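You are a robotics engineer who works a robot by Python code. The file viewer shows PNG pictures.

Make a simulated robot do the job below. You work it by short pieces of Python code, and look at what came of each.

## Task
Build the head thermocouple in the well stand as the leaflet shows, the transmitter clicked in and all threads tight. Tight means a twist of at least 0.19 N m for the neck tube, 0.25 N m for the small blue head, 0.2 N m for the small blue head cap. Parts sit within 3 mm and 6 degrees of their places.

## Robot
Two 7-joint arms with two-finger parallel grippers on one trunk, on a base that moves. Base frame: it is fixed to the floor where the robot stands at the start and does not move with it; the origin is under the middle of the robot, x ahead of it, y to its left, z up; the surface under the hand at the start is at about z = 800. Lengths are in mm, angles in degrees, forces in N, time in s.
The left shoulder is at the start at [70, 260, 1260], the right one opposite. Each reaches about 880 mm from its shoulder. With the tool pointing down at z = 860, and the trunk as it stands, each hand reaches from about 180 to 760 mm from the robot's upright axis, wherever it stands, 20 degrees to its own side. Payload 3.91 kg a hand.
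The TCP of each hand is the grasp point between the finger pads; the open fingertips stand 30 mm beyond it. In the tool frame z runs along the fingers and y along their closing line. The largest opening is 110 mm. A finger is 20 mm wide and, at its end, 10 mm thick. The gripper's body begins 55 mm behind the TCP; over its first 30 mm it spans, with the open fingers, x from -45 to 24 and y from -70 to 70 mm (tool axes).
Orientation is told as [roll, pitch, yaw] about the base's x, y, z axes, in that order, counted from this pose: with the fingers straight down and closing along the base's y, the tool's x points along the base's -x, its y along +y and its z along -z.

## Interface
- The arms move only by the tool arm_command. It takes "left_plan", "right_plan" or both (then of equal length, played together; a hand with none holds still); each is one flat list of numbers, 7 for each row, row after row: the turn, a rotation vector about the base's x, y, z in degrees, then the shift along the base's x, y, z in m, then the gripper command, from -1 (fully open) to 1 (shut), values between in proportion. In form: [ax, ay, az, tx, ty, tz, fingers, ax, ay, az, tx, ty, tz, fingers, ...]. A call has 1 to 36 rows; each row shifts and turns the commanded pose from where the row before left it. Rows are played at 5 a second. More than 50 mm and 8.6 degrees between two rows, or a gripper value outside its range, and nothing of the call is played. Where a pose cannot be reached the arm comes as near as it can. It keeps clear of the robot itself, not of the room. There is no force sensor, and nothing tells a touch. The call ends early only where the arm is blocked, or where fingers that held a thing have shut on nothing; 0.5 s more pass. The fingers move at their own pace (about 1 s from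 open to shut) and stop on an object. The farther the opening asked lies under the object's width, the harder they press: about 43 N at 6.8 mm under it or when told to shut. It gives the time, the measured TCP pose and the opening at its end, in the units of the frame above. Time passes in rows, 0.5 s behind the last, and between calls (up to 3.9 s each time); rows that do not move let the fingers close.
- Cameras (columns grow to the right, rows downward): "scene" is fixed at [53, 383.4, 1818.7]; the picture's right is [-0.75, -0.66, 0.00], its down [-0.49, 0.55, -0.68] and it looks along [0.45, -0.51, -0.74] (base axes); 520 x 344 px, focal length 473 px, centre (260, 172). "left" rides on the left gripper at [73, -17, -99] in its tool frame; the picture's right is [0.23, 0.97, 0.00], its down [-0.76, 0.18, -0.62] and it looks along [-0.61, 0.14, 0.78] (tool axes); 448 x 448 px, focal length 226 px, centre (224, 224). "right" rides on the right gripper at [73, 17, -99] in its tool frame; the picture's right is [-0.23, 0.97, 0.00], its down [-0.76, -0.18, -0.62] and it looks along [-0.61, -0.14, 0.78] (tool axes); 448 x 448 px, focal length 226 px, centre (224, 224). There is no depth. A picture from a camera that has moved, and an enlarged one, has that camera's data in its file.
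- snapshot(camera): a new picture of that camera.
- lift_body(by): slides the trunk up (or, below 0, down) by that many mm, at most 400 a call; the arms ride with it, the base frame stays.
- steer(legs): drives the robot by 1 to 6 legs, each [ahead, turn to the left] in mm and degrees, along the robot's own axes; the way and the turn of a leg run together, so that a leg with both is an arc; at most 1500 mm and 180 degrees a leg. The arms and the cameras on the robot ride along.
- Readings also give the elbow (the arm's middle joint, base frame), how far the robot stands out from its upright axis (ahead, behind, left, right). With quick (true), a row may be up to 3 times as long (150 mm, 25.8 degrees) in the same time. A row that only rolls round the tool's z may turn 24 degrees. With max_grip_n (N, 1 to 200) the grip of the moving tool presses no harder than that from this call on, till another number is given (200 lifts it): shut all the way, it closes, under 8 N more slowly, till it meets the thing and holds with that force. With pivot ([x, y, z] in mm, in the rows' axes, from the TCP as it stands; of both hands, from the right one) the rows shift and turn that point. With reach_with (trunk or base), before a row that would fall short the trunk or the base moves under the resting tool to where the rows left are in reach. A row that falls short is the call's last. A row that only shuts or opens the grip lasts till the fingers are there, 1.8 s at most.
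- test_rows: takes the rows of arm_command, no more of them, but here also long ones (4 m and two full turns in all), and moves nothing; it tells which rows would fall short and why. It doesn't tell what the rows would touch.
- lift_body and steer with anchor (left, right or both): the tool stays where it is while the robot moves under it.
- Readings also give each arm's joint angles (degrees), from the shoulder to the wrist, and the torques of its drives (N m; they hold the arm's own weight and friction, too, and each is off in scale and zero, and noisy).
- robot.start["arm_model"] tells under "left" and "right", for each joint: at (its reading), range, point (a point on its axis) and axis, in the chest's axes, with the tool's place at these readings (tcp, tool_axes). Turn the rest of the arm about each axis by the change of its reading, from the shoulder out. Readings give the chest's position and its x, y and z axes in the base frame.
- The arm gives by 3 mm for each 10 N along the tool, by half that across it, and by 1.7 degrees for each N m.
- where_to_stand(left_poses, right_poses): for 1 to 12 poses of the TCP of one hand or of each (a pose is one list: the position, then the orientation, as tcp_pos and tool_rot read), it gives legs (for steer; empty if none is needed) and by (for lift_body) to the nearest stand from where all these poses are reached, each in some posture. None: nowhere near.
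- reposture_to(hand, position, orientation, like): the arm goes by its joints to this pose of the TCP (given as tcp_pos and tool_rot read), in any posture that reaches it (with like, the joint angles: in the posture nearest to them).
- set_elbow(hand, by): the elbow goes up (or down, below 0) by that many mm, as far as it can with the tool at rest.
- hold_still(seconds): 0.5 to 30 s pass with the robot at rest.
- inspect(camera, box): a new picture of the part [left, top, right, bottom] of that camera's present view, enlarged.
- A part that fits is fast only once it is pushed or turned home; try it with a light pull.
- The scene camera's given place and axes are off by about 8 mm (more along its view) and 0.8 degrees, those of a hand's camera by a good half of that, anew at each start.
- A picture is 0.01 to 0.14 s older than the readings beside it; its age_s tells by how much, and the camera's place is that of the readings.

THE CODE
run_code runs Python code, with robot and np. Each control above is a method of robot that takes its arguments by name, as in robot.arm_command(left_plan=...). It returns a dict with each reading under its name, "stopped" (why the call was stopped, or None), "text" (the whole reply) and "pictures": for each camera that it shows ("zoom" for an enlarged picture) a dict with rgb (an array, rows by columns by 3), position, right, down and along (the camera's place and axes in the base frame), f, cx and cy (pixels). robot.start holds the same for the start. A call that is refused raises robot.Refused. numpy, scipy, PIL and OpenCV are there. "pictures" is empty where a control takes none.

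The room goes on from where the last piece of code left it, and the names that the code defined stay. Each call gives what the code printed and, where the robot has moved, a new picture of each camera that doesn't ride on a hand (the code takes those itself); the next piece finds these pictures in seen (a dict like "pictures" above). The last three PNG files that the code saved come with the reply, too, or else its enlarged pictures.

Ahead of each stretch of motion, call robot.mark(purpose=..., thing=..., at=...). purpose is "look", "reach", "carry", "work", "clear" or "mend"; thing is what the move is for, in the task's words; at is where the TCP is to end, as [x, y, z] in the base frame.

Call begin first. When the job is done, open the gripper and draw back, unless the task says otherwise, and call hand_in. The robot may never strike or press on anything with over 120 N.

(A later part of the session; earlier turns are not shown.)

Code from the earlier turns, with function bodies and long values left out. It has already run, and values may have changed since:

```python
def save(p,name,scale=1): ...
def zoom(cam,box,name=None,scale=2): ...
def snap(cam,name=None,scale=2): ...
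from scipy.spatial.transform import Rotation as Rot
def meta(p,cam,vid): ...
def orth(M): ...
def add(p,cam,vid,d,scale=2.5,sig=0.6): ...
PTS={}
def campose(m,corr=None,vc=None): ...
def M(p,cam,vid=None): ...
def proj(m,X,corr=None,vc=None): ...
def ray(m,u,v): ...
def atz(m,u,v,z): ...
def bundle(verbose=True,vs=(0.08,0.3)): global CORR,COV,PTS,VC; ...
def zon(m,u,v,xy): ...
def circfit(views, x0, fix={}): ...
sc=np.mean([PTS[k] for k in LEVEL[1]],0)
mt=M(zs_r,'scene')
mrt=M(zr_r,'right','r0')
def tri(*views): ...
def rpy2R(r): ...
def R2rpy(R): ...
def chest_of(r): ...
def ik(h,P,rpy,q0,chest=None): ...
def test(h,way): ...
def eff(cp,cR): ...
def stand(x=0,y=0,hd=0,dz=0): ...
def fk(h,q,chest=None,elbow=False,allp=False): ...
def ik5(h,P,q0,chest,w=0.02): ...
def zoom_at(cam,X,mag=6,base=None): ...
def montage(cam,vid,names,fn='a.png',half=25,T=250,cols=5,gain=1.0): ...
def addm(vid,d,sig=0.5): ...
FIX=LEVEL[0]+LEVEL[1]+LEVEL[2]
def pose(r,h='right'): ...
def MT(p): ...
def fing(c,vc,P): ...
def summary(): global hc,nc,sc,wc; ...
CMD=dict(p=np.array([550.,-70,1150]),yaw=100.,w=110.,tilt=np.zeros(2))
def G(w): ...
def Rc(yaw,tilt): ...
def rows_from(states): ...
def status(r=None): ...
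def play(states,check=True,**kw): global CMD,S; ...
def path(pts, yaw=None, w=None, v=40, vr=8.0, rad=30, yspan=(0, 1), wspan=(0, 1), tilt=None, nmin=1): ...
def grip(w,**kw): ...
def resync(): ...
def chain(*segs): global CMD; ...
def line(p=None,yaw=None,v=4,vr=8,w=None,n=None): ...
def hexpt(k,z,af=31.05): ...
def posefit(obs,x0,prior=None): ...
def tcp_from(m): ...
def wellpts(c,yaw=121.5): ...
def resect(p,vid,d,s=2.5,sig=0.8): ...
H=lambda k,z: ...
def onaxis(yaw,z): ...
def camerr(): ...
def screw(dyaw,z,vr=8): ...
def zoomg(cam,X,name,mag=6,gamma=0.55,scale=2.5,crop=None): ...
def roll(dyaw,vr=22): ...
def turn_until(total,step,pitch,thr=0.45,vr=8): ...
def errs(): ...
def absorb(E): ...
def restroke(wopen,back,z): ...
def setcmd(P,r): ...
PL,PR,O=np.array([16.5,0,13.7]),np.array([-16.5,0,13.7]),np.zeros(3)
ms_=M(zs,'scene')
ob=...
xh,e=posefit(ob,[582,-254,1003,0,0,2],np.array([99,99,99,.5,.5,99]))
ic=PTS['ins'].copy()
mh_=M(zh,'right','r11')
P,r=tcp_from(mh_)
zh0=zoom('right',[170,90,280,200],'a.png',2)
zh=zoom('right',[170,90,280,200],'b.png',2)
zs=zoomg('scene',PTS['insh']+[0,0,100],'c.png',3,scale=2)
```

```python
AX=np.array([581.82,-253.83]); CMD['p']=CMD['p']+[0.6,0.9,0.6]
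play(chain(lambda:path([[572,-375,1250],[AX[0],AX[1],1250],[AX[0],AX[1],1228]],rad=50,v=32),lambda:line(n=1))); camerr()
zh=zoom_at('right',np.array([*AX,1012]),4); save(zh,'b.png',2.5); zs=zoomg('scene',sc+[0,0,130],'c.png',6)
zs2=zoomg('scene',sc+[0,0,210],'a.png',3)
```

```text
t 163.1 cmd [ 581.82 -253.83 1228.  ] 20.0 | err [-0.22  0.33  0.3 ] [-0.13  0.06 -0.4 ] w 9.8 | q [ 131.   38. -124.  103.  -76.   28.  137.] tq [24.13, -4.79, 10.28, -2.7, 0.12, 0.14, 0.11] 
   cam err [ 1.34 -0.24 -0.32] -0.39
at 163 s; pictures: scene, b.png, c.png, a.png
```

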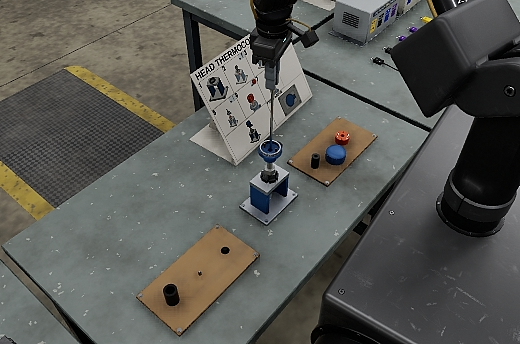

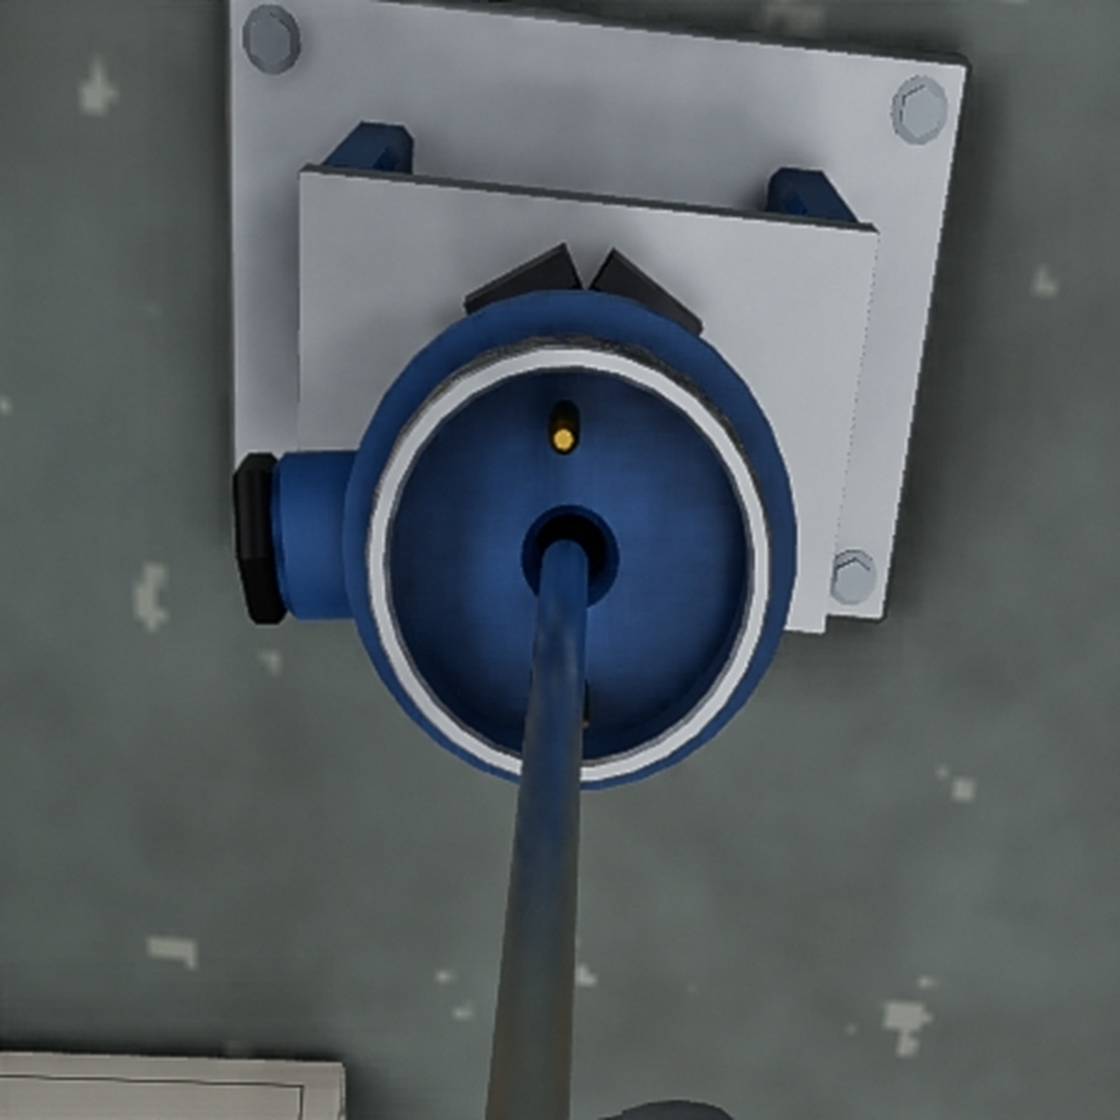

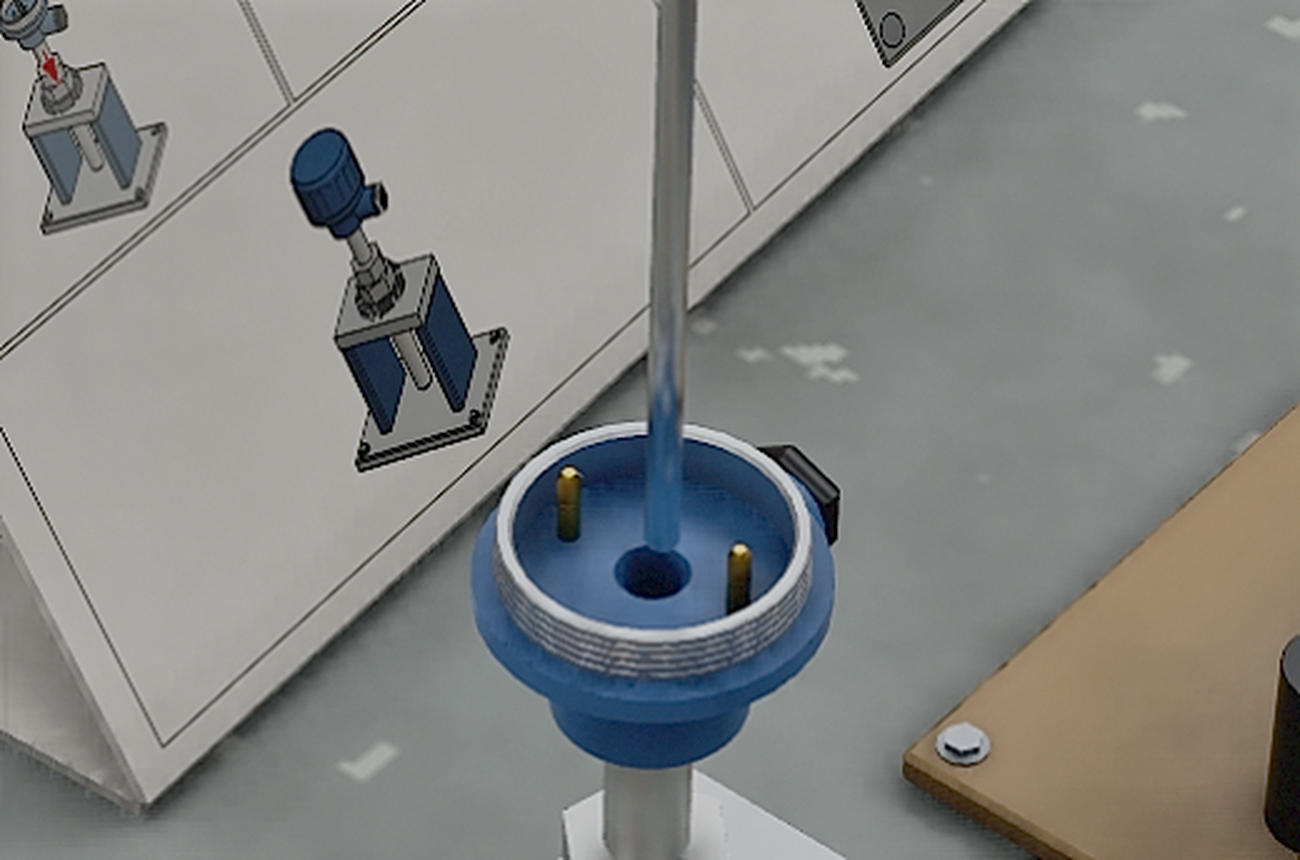

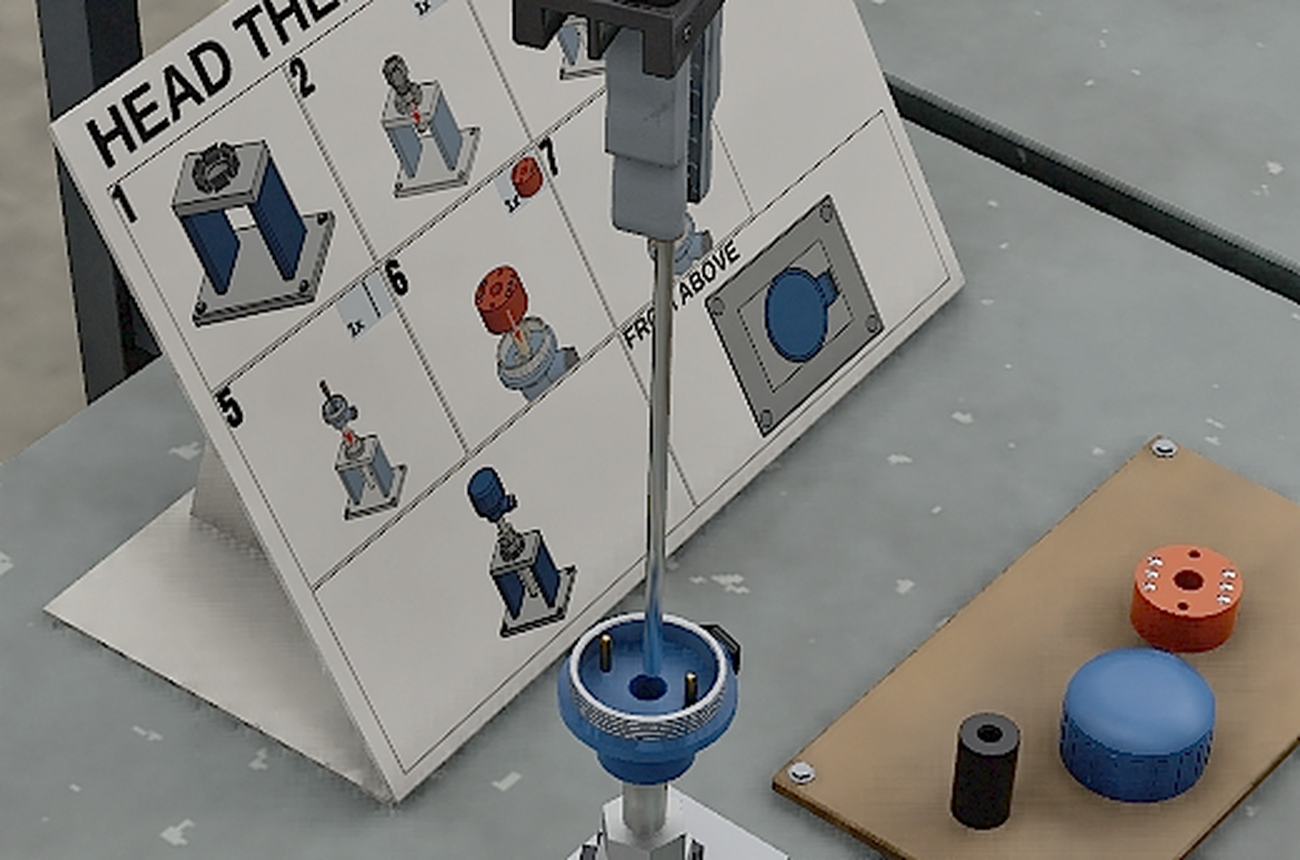

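```python
PTS['hO']=np.array([581.83,-253.83,1003.4]); PTS['hPR']=PTS['hO']+Rot.from_euler('z',8.5,degrees=True).apply(PR); PTS['hPL']=PTS['hO']+Rot.from_euler('z',8.5,degrees=True).apply(PL)
mh_=resect(zh,'t5',dict(ST_nr=(299,172),ST_nl=(879,233),ST_fl=(826,632),SB_nr=(270,40),SB_nl=(922,111),SB_fl=(854,580),hO=(571,556),hPR=(564,439)),sig=0.5); ms_=M(zs,'scene')
tip,e=tri((mh_,564/2.5,564/2.5),(ms_,662/2.5,538/2.5)); print('tip',tip,e)
P,r=tcp_from(mh_); T=rpy2R(r); print('tip in tool',T.T@(tip-P))
top_t=atz(MT(zh0),355/2,855/2,16.7); print('top in tool',top_t,'world',P+T@top_t)
print(zon(M(zs2,'scene'),662/2.5,250/2.5,AX),zon(ms_,679/2.5,10/2.5,AX),zon(ms_,662/2.5,538/2.5,AX))
print(proj(M(zs2,'scene'),np.array([*AX,1185]))*2.5)
```

```text
resect [ 0.02  0.13 -0.08 -0.63 -0.71 -0.19] 1.4918294266649923 tcp (array([ 582.31, -254.84, 1227.32]), array([ 0.01,  0.12, 19.54]))
tip [ 580.99 -254.69 1010.85] 0.031132491195097565
tip in tool [  0.73   0.53 216.47]
top in tool [ 1.55 -0.21 16.7 ] world [ 580.88 -255.57 1210.63]
(np.float64(1182.9540672282037), np.float64(0.8886437811977392)) (np.float64(1122.566636515899), np.float64(1.7379514452128797)) (np.float64(1010.9680432305538), np.float64(1.222251809172885))
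[659.13 244.32]
at 163 s; pictures: none, as the robot has not moved
```

```python
CMD['p']=P.copy(); tgt=P[:2]+[0.95,1.7]
play(chain(lambda:[dict(CMD,p=np.array([*tgt,1223]),tilt=np.array([-0.24,0.0]))],lambda:line([*tgt,1175],v=6)),max_grip_n=10); camerr()
zh=zoom('right',[170,90,280,200],'a.png',2); zs=zoomg('scene',sc+[0,0,130],'c.png',6)
print(proj(M(zs,'scene'),np.array([[*AX,1003.4],[*AX,1110]]))*2.5)
```

```text
t 165.2 cmd [ 583.26 -253.14 1175.  ] 20.0 | err [0.64 0.94 1.5 ] [ 0.01  0.34 -0.2 ] w 9.8 | q [ 125.   38. -125.  105.  -71.   22.  139.] tq [23.82, -4.73, 10.26, -2.46, 0.05, 0.03, 0.13] 
   cam err [-0.59 -0.43  0.22] -0.29
[[653.72 570.97]
 [666.03  73.12]]
at 165 s; pictures: scene, a.png, c.png
```

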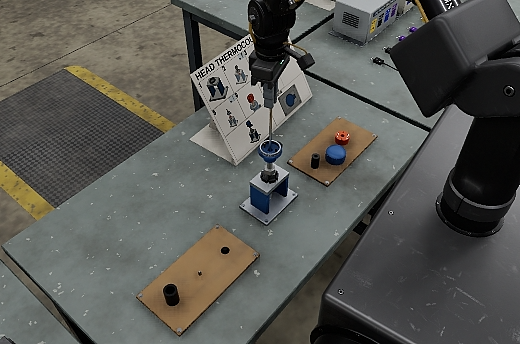

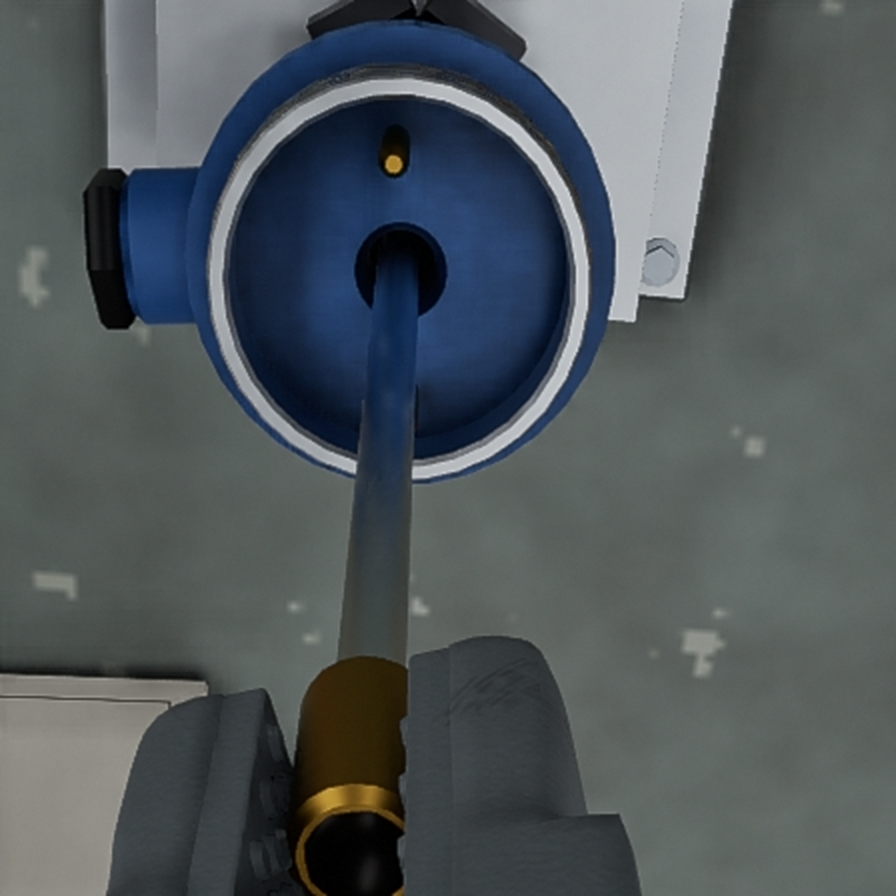

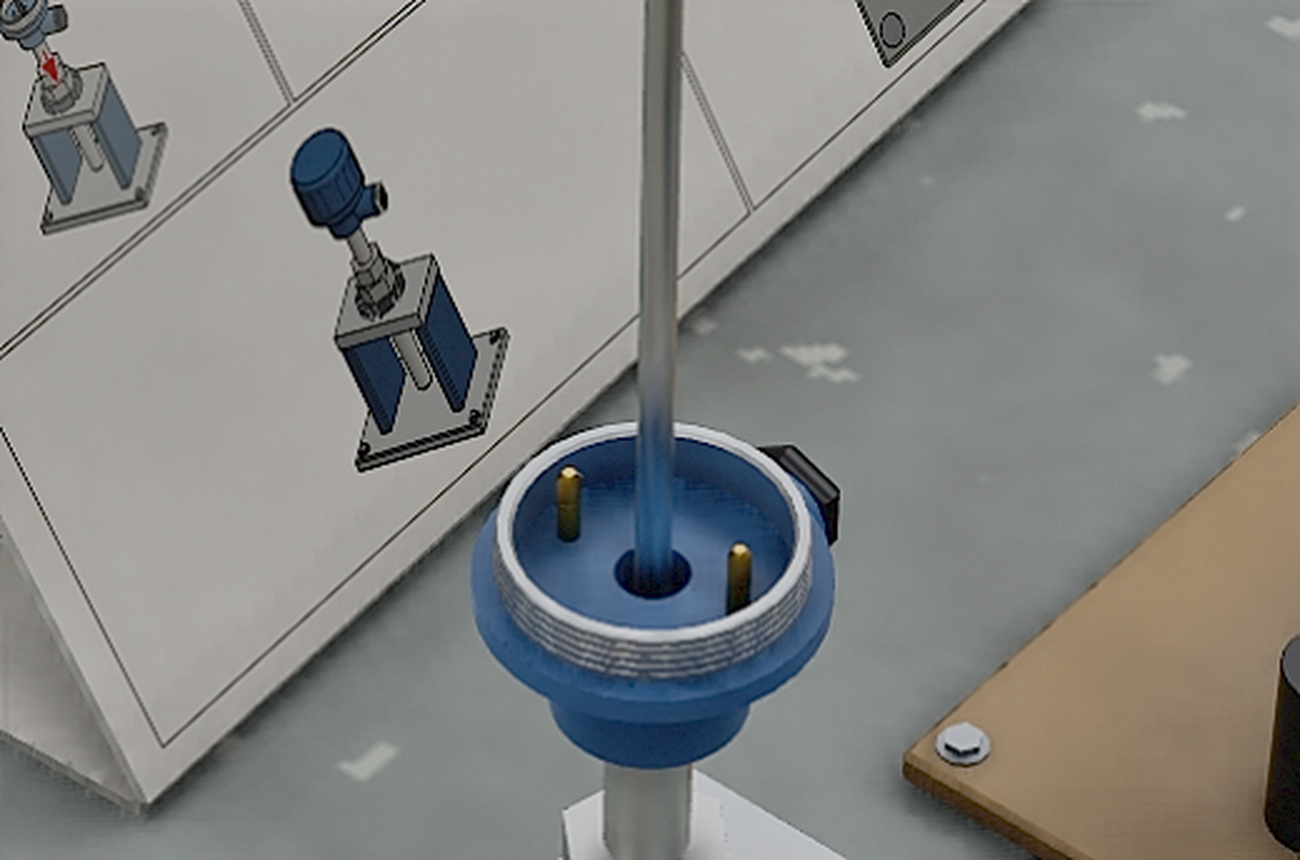

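```python
tgt=tgt+[-0.25,0]
play(line([*tgt,1105],v=7)); camerr(); E=np.mean(errs(),0)
zh=zoom('right',[170,100,280,210],'a.png',2)
if E[2]<2:
    play(chain(lambda:line([*tgt,1049],v=7),lambda:line([*tgt,1041],v=4))); camerr()
zh=zoom('right',[170,100,280,210],'b.png',2); zs=zoomg('scene',sc+[0,0,130],'c.png',6)
```

```text
t 168.0 cmd [ 583.01 -253.14 1105.  ] 20.0 | err [ 1.29  1.04 -1.  ] [ 0.07  0.47 -0.2 ] w 9.8 | q [ 116.   39. -126.  105.  -67.   14.  140.] tq [25.36, -2.86, 10.38, -1.42, 0.13, 0.0, 0.21] 
   cam err [ 0.52 -0.27 -0.32] -0.27
t 170.3 cmd [ 583.01 -253.14 1041.  ] 20.0 | err [1.09 1.24 1.8 ] [ 0.01  0.34 -0.2 ] w 9.8 | q [ 107.   39. -123.  103.  -65.    7.  139.] tq [23.1, -2.75, 8.83, -0.83, 0.06, 0.01, 0.16] 
   cam err [0.52 0.52 1.85] -0.28
at 170 s; pictures: scene, a.png, b.png, c.png
```

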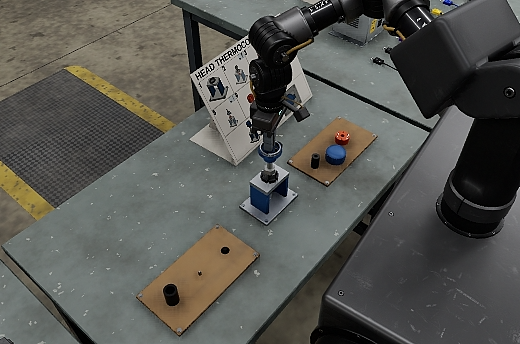

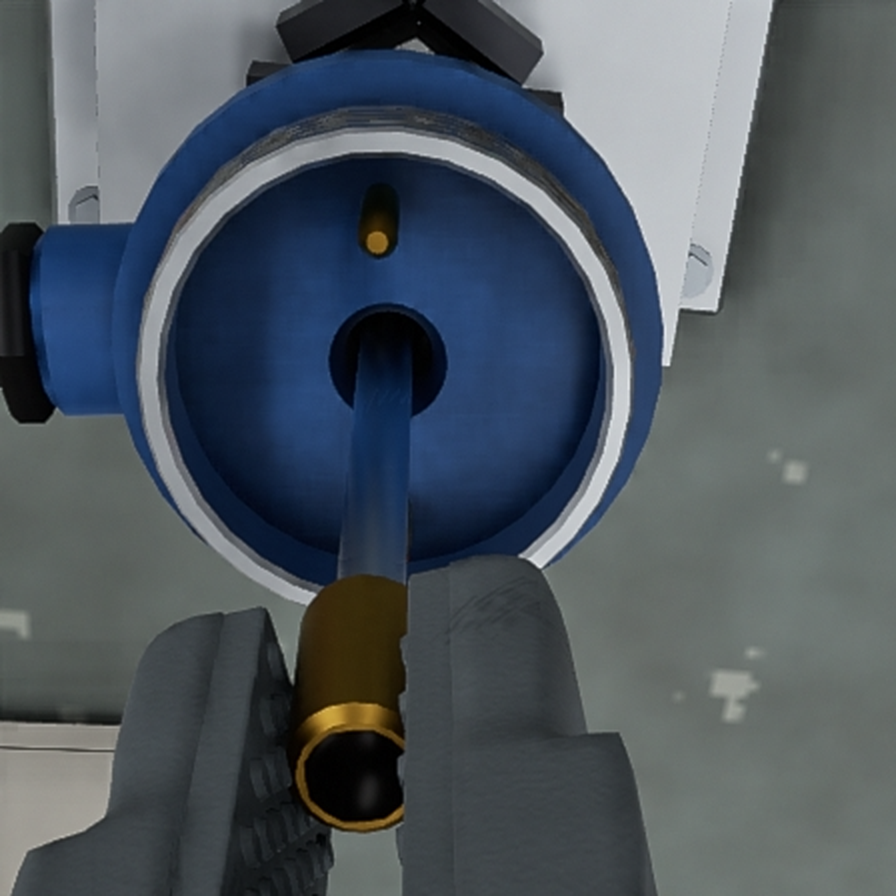

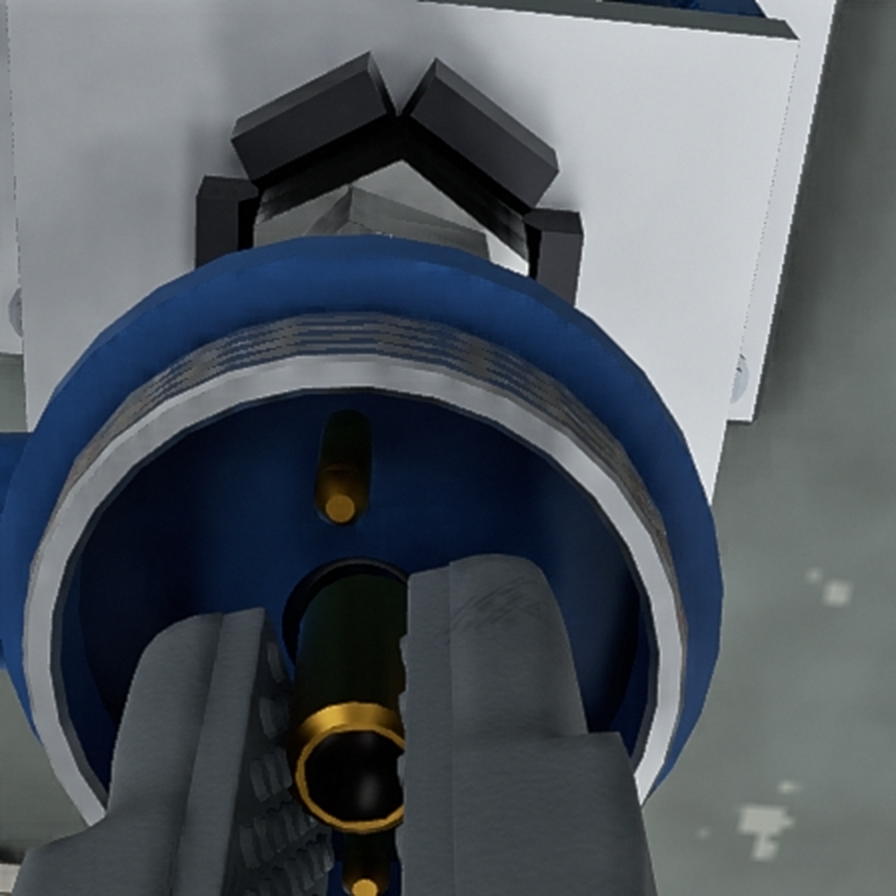

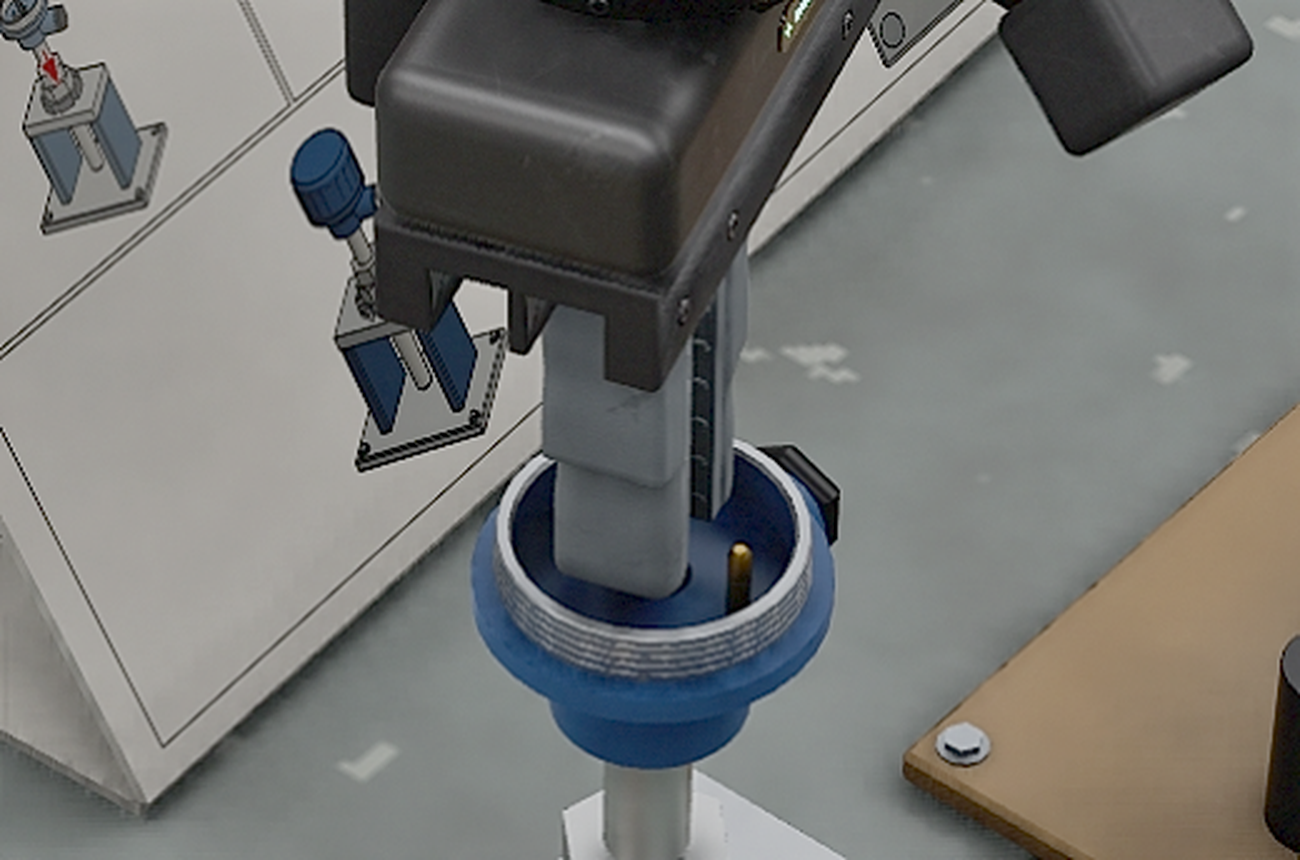

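```python
robot.mark(purpose='clear',thing='measuring insert',at=[583,-253,1085])
play([dict(CMD,w=18,p=CMD['p']+[0,0,1.5])],check=False); absorb(errs())
tc=(PTS['th1']+PTS['th2'])/2; d=PTS['th2']-PTS['th1']; tang=np.degrees(np.arctan2(d[1],d[0])); print(tc,PTS['tc'],tang)
robot.mark(purpose='reach',thing='transmitter',at=[tc[0],tc[1],849])
x,y_=CMD['p'][:2]
play(chain(lambda:line([x,y_,1058],v=8),lambda:path([[x,y_,1095],[578,-350,1085],[tc[0],tc[1],930],[tc[0],tc[1],870]],yaw=58,w=62,rad=35,yspan=(.1,.8),wspan=(.1,.6),v=38,tilt=[0,0]),lambda:line(n=1))); camerr()
zh=zoom('right',[130,80,310,260],'b.png',2.5); zs=zoomg('scene',sc+[0,0,110],'c.png',8)
montage('right','r12',FIX+['th1','th2'],half=60)
```

```text
t 171.0 cmd [ 583.01 -253.14 1042.5 ] 20.0 | err [-0.11  0.54 -0.5 ] [ 0.01  0.34 -0.2 ] w 17.4 | q [ 107.   39. -123.  103.  -65.    7.  139.] tq [25.85, -2.29, 10.4, -0.96, 0.06, 0.08, 0.21] 
   absorb [ 0.1   0.77 -0.54  0.04  0.26 -0.2 ]
[ 571.08 -589.44  828.59] [ 571.07 -589.44  828.59] 116.78671326057854
t 175.1 cmd [ 571.08 -589.44  870.  ] 58.0 | err [-0.08 -0.76  0.3 ] [ 0.17 -0.11 -0.2 ] w 60.7 | q [  77.   58. -121.   54.  -50.   17.   43.] tq [20.66, 3.42, 6.72, -1.78, 0.01, -0.09, 0.17] 
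   cam err [ 0.12 -0.86  0.53] -0.33
at 175 s; pictures: scene, b.png, c.png, a.png
```

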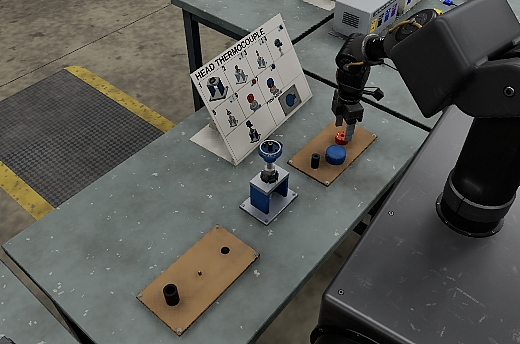

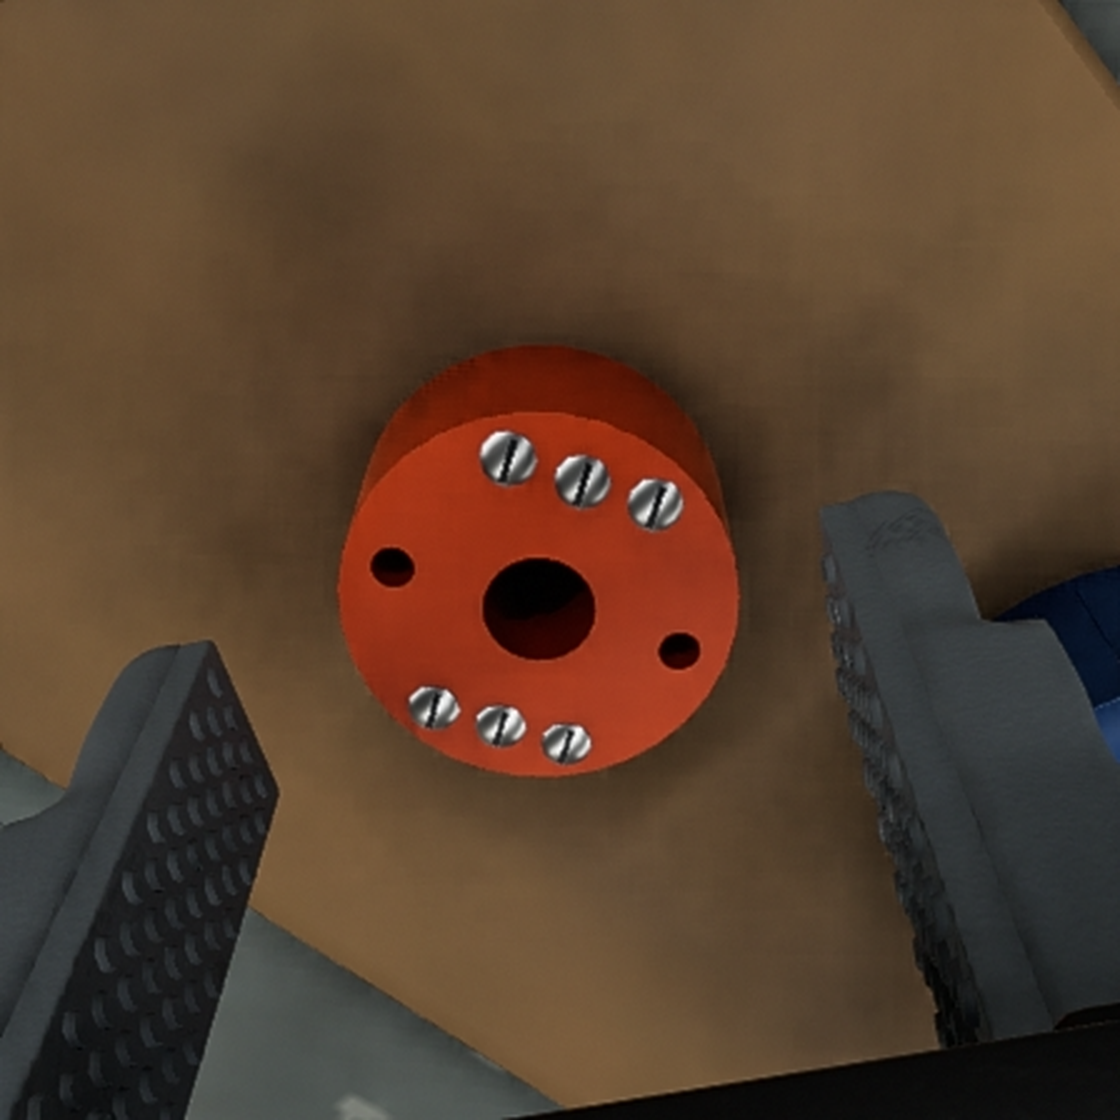

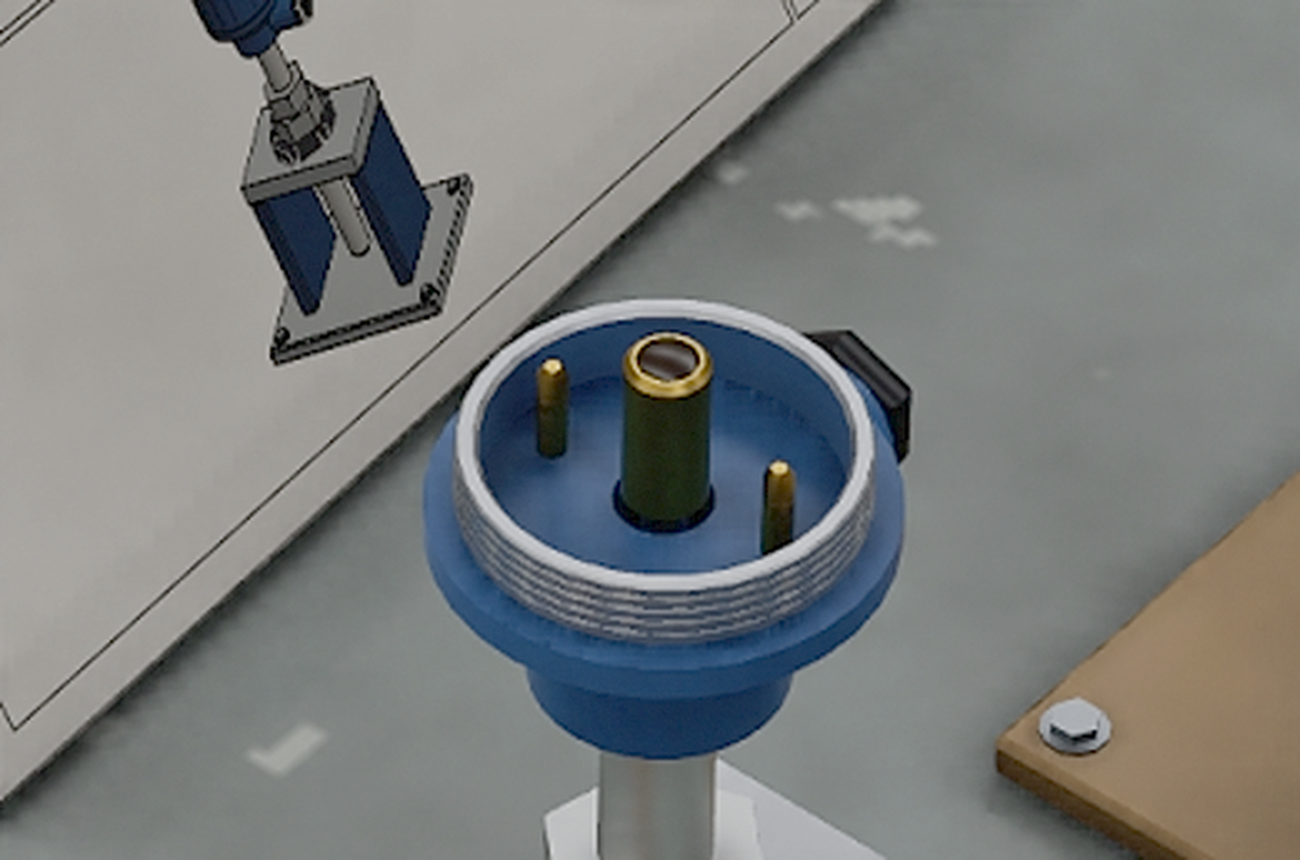

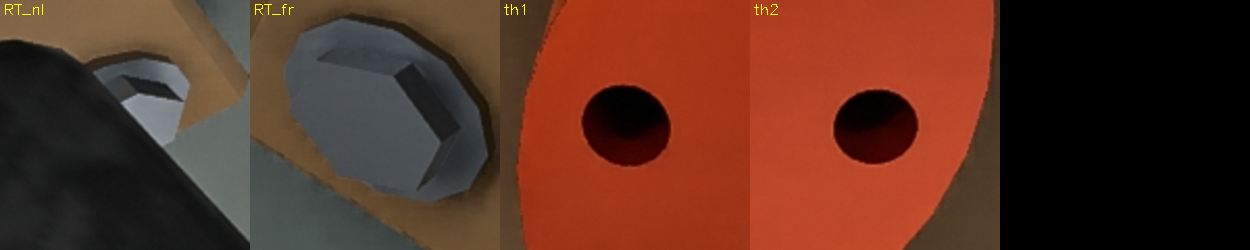

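```python
addm('r12',dict(RT_fr=(367,126),th1=(626,125),th2=(876,126)),sig=1.0); add(zh,'right','r12',dict(tc=(539,609)))
bundle(False,(0.12,0.6)); summary()
tc=(PTS['th1']+PTS['th2'])/2; d=PTS['th2']-PTS['th1']; tang=np.degrees(np.arctan2(d[1],d[0])); print(tc,tang,np.linalg.norm(d))
print('sleeve top',zon(M(zs,'scene'),668/2.5,358/2.5,AX))
mh_=M(zh,'right','r12'); P,r=tcp_from(mh_); setcmd(P,r)
play(path([[tc[0],tc[1],tc[2]+20.5]],v=8,w=54,tilt=[0,0],yaw=58)); camerr()
grip(0,max_grip_n=200); camerr()
zh0=zoom('right',[130,90,310,270],'a.png',2.5)
```

```text
scene [  0.43   0.    -0.16   1.23   7.99 -12.29] +- [0.06 0.07 0.06 1.45 1.43 1.46]
left [ 0.2  -0.2  -0.13 -2.38  2.01  1.61] +- [0.15 0.15 0.15 1.36 1.28 1.4 ]
right [0.01 0.29 0.04 4.62 2.27 3.05] +- [0.05 0.06 0.06 0.22 0.24 0.52]
l0 [-0.03  0.02 -0.    0.09 -0.07  0.03]
r0 [ 0.07 -0.07  0.05 -0.31 -0.19  0.38]
r1 [ 0.05  0.05 -0.06  0.18  0.78 -0.2 ]
r10 [ 0.02 -0.04  0.01 -0.18  0.09  0.69]
r11 [-0.02  0.03  0.05 -0.24  0.18  1.31]
r12 [ 0.04  0.04 -0.02  0.13  0.07 -0.27]
r2 [ 0.03  0.02 -0.02  0.   -0.74 -0.37]
r3 [ 0.04 -0.09  0.01  0.07  0.49  0.73]
r4 [-0.06  0.02 -0.05  0.02 -0.33 -0.8 ]
r6 [-0.02 -0.06 -0.04 -0.25 -0.73 -0.02]
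r7 [-0.03 -0.03  0.01  0.17 -0.33  0.02]
r8 [ 0.04  0.    0.09  0.1   0.33 -0.67]
r9 [ 0.08 -0.03  0.02  0.26  0.35 -0.43]
rms 0.40637942632462243 [(np.float64(1.8), 'l0', 'n5'), (np.float64(1.0), 'r0', 'SB_fr'), (np.float64(1.0), 'r6', 'n5'), (np.float64(0.9), 's', 'n0'), (np.float64(0.9), 's', 'pinR')]
neck [553.97  35.69 833.47] well [551.51 125.69 914.78] head [556.42 -54.42 836.67] stand [ 581.81 -253.78  903.57] bolt [616.28 168.4  810.38]
w 13.611041555115174 31.044263906012542
n 31.468365576479204 26.988478321542974
stand yaw 1.5539895746779706 91.94542381392752
[ 570.97 -589.39  828.71] 116.72461951532851 32.983695803661874
sleeve top (np.float64(1027.1025268209726), np.float64(0.036181511746063925))
   cmd shift [ 0.2  -0.75  0.26] [ 0.3  -0.08] -0.36
t 177.1 cmd [ 570.97 -589.39  849.21] 58.0 | err [0.93 1.69 0.39] [-0.5  -0.04 -0.2 ] w 54.7 | q [  74.   56. -120.   50.  -47.   18.   43.] tq [20.91, 3.99, 5.79, -1.58, -0.04, -0.11, 0.21] 
   cam err [0.03 1.57 1.12] -0.26
t 179.0 cmd [ 570.97 -589.39  849.21] 58.0 | err [0.43 0.99 1.29] [-0.08  0.05 -0.1 ] w 43.0 | q [  74.   56. -120.   50.  -48.   18.   43.] tq [19.34, 4.1, 6.2, -1.95, -0.01, 0.03, 0.21] 
   cam err [-0.07  0.66  0.02] -0.25
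at 179 s; pictures: scene, a.png
```

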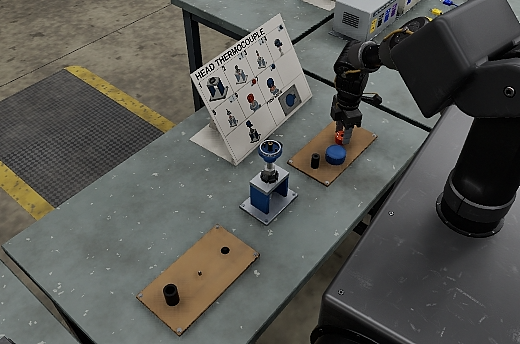

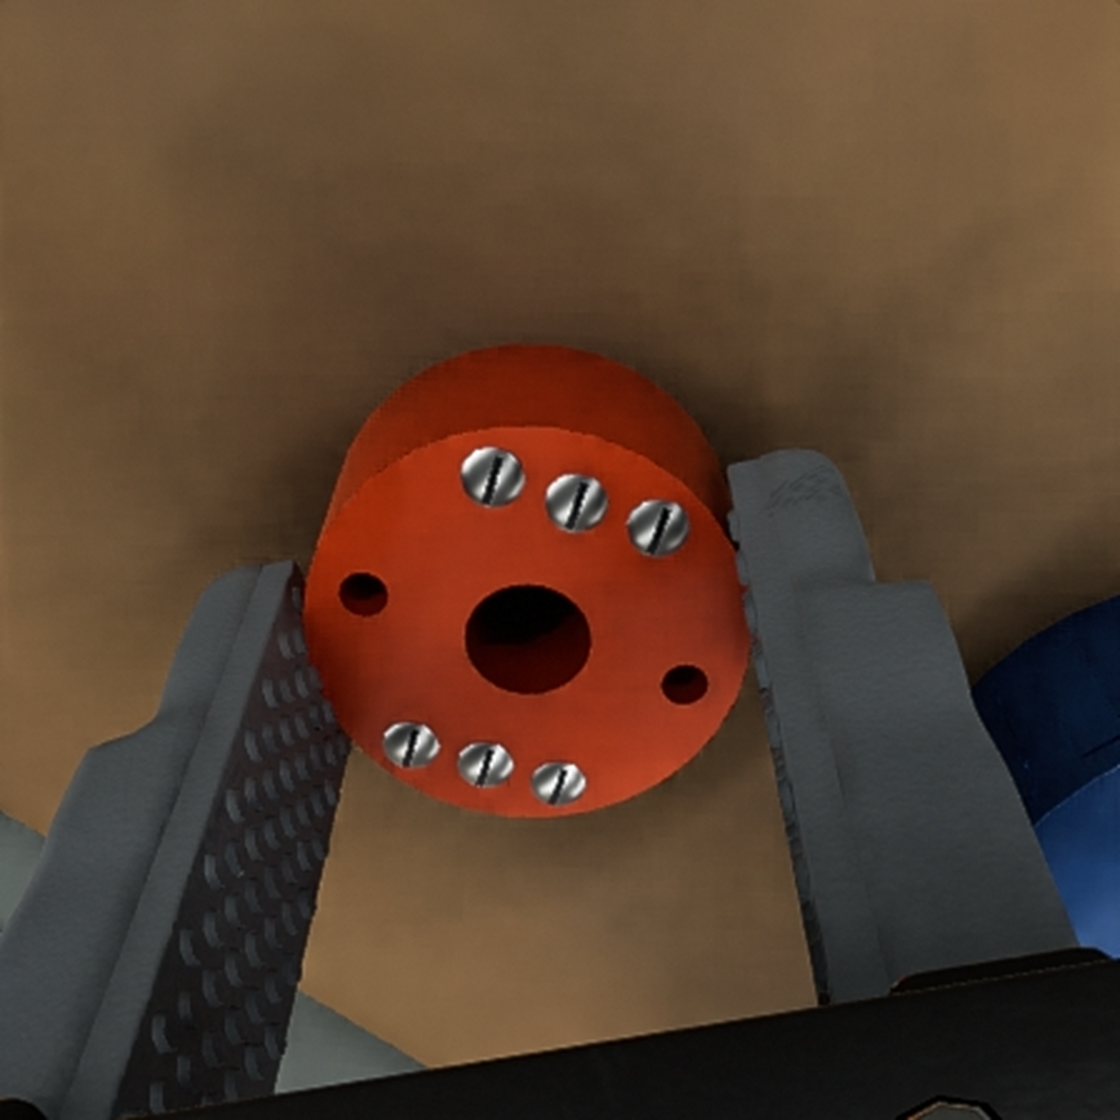

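```python
CMD['p']=CMD['p']+[0.3,1.1,0.7]
robot.mark(purpose='carry',thing='transmitter',at=[AX[0],AX[1],1046])
x,y_=CMD['p'][:2]
play(chain(lambda:line([x,y_,866],v=5.5),lambda:path([[x,y_,950],[579,-350,1098],[AX[0],AX[1],1098],[AX[0],AX[1],1073.5]],yaw=129.8,rad=45,yspan=(.05,.85),v=34),lambda:line(n=1))); camerr()
zh=zoom('right',[130,90,310,270],'b.png',2.5); zs=zoomg('scene',sc+[0,0,120],'c.png',8)
montage('right','r13',FIX,half=50)
```

```text
t 184.3 cmd [ 581.82 -253.83 1073.5 ] 129.8 | err [ 0.48  0.33 -1.3 ] [-0.05 -0.56  0.1 ] w 43.0 | q [ 107.   42. -116.  105.  -72.    7.   28.] tq [25.63, -3.11, 11.05, -1.03, -0.02, 0.1, 0.09] 
   cam err [-0.08 -1.56 -1.32] 0.17
at 184 s; pictures: scene, b.png, c.png, a.png
```

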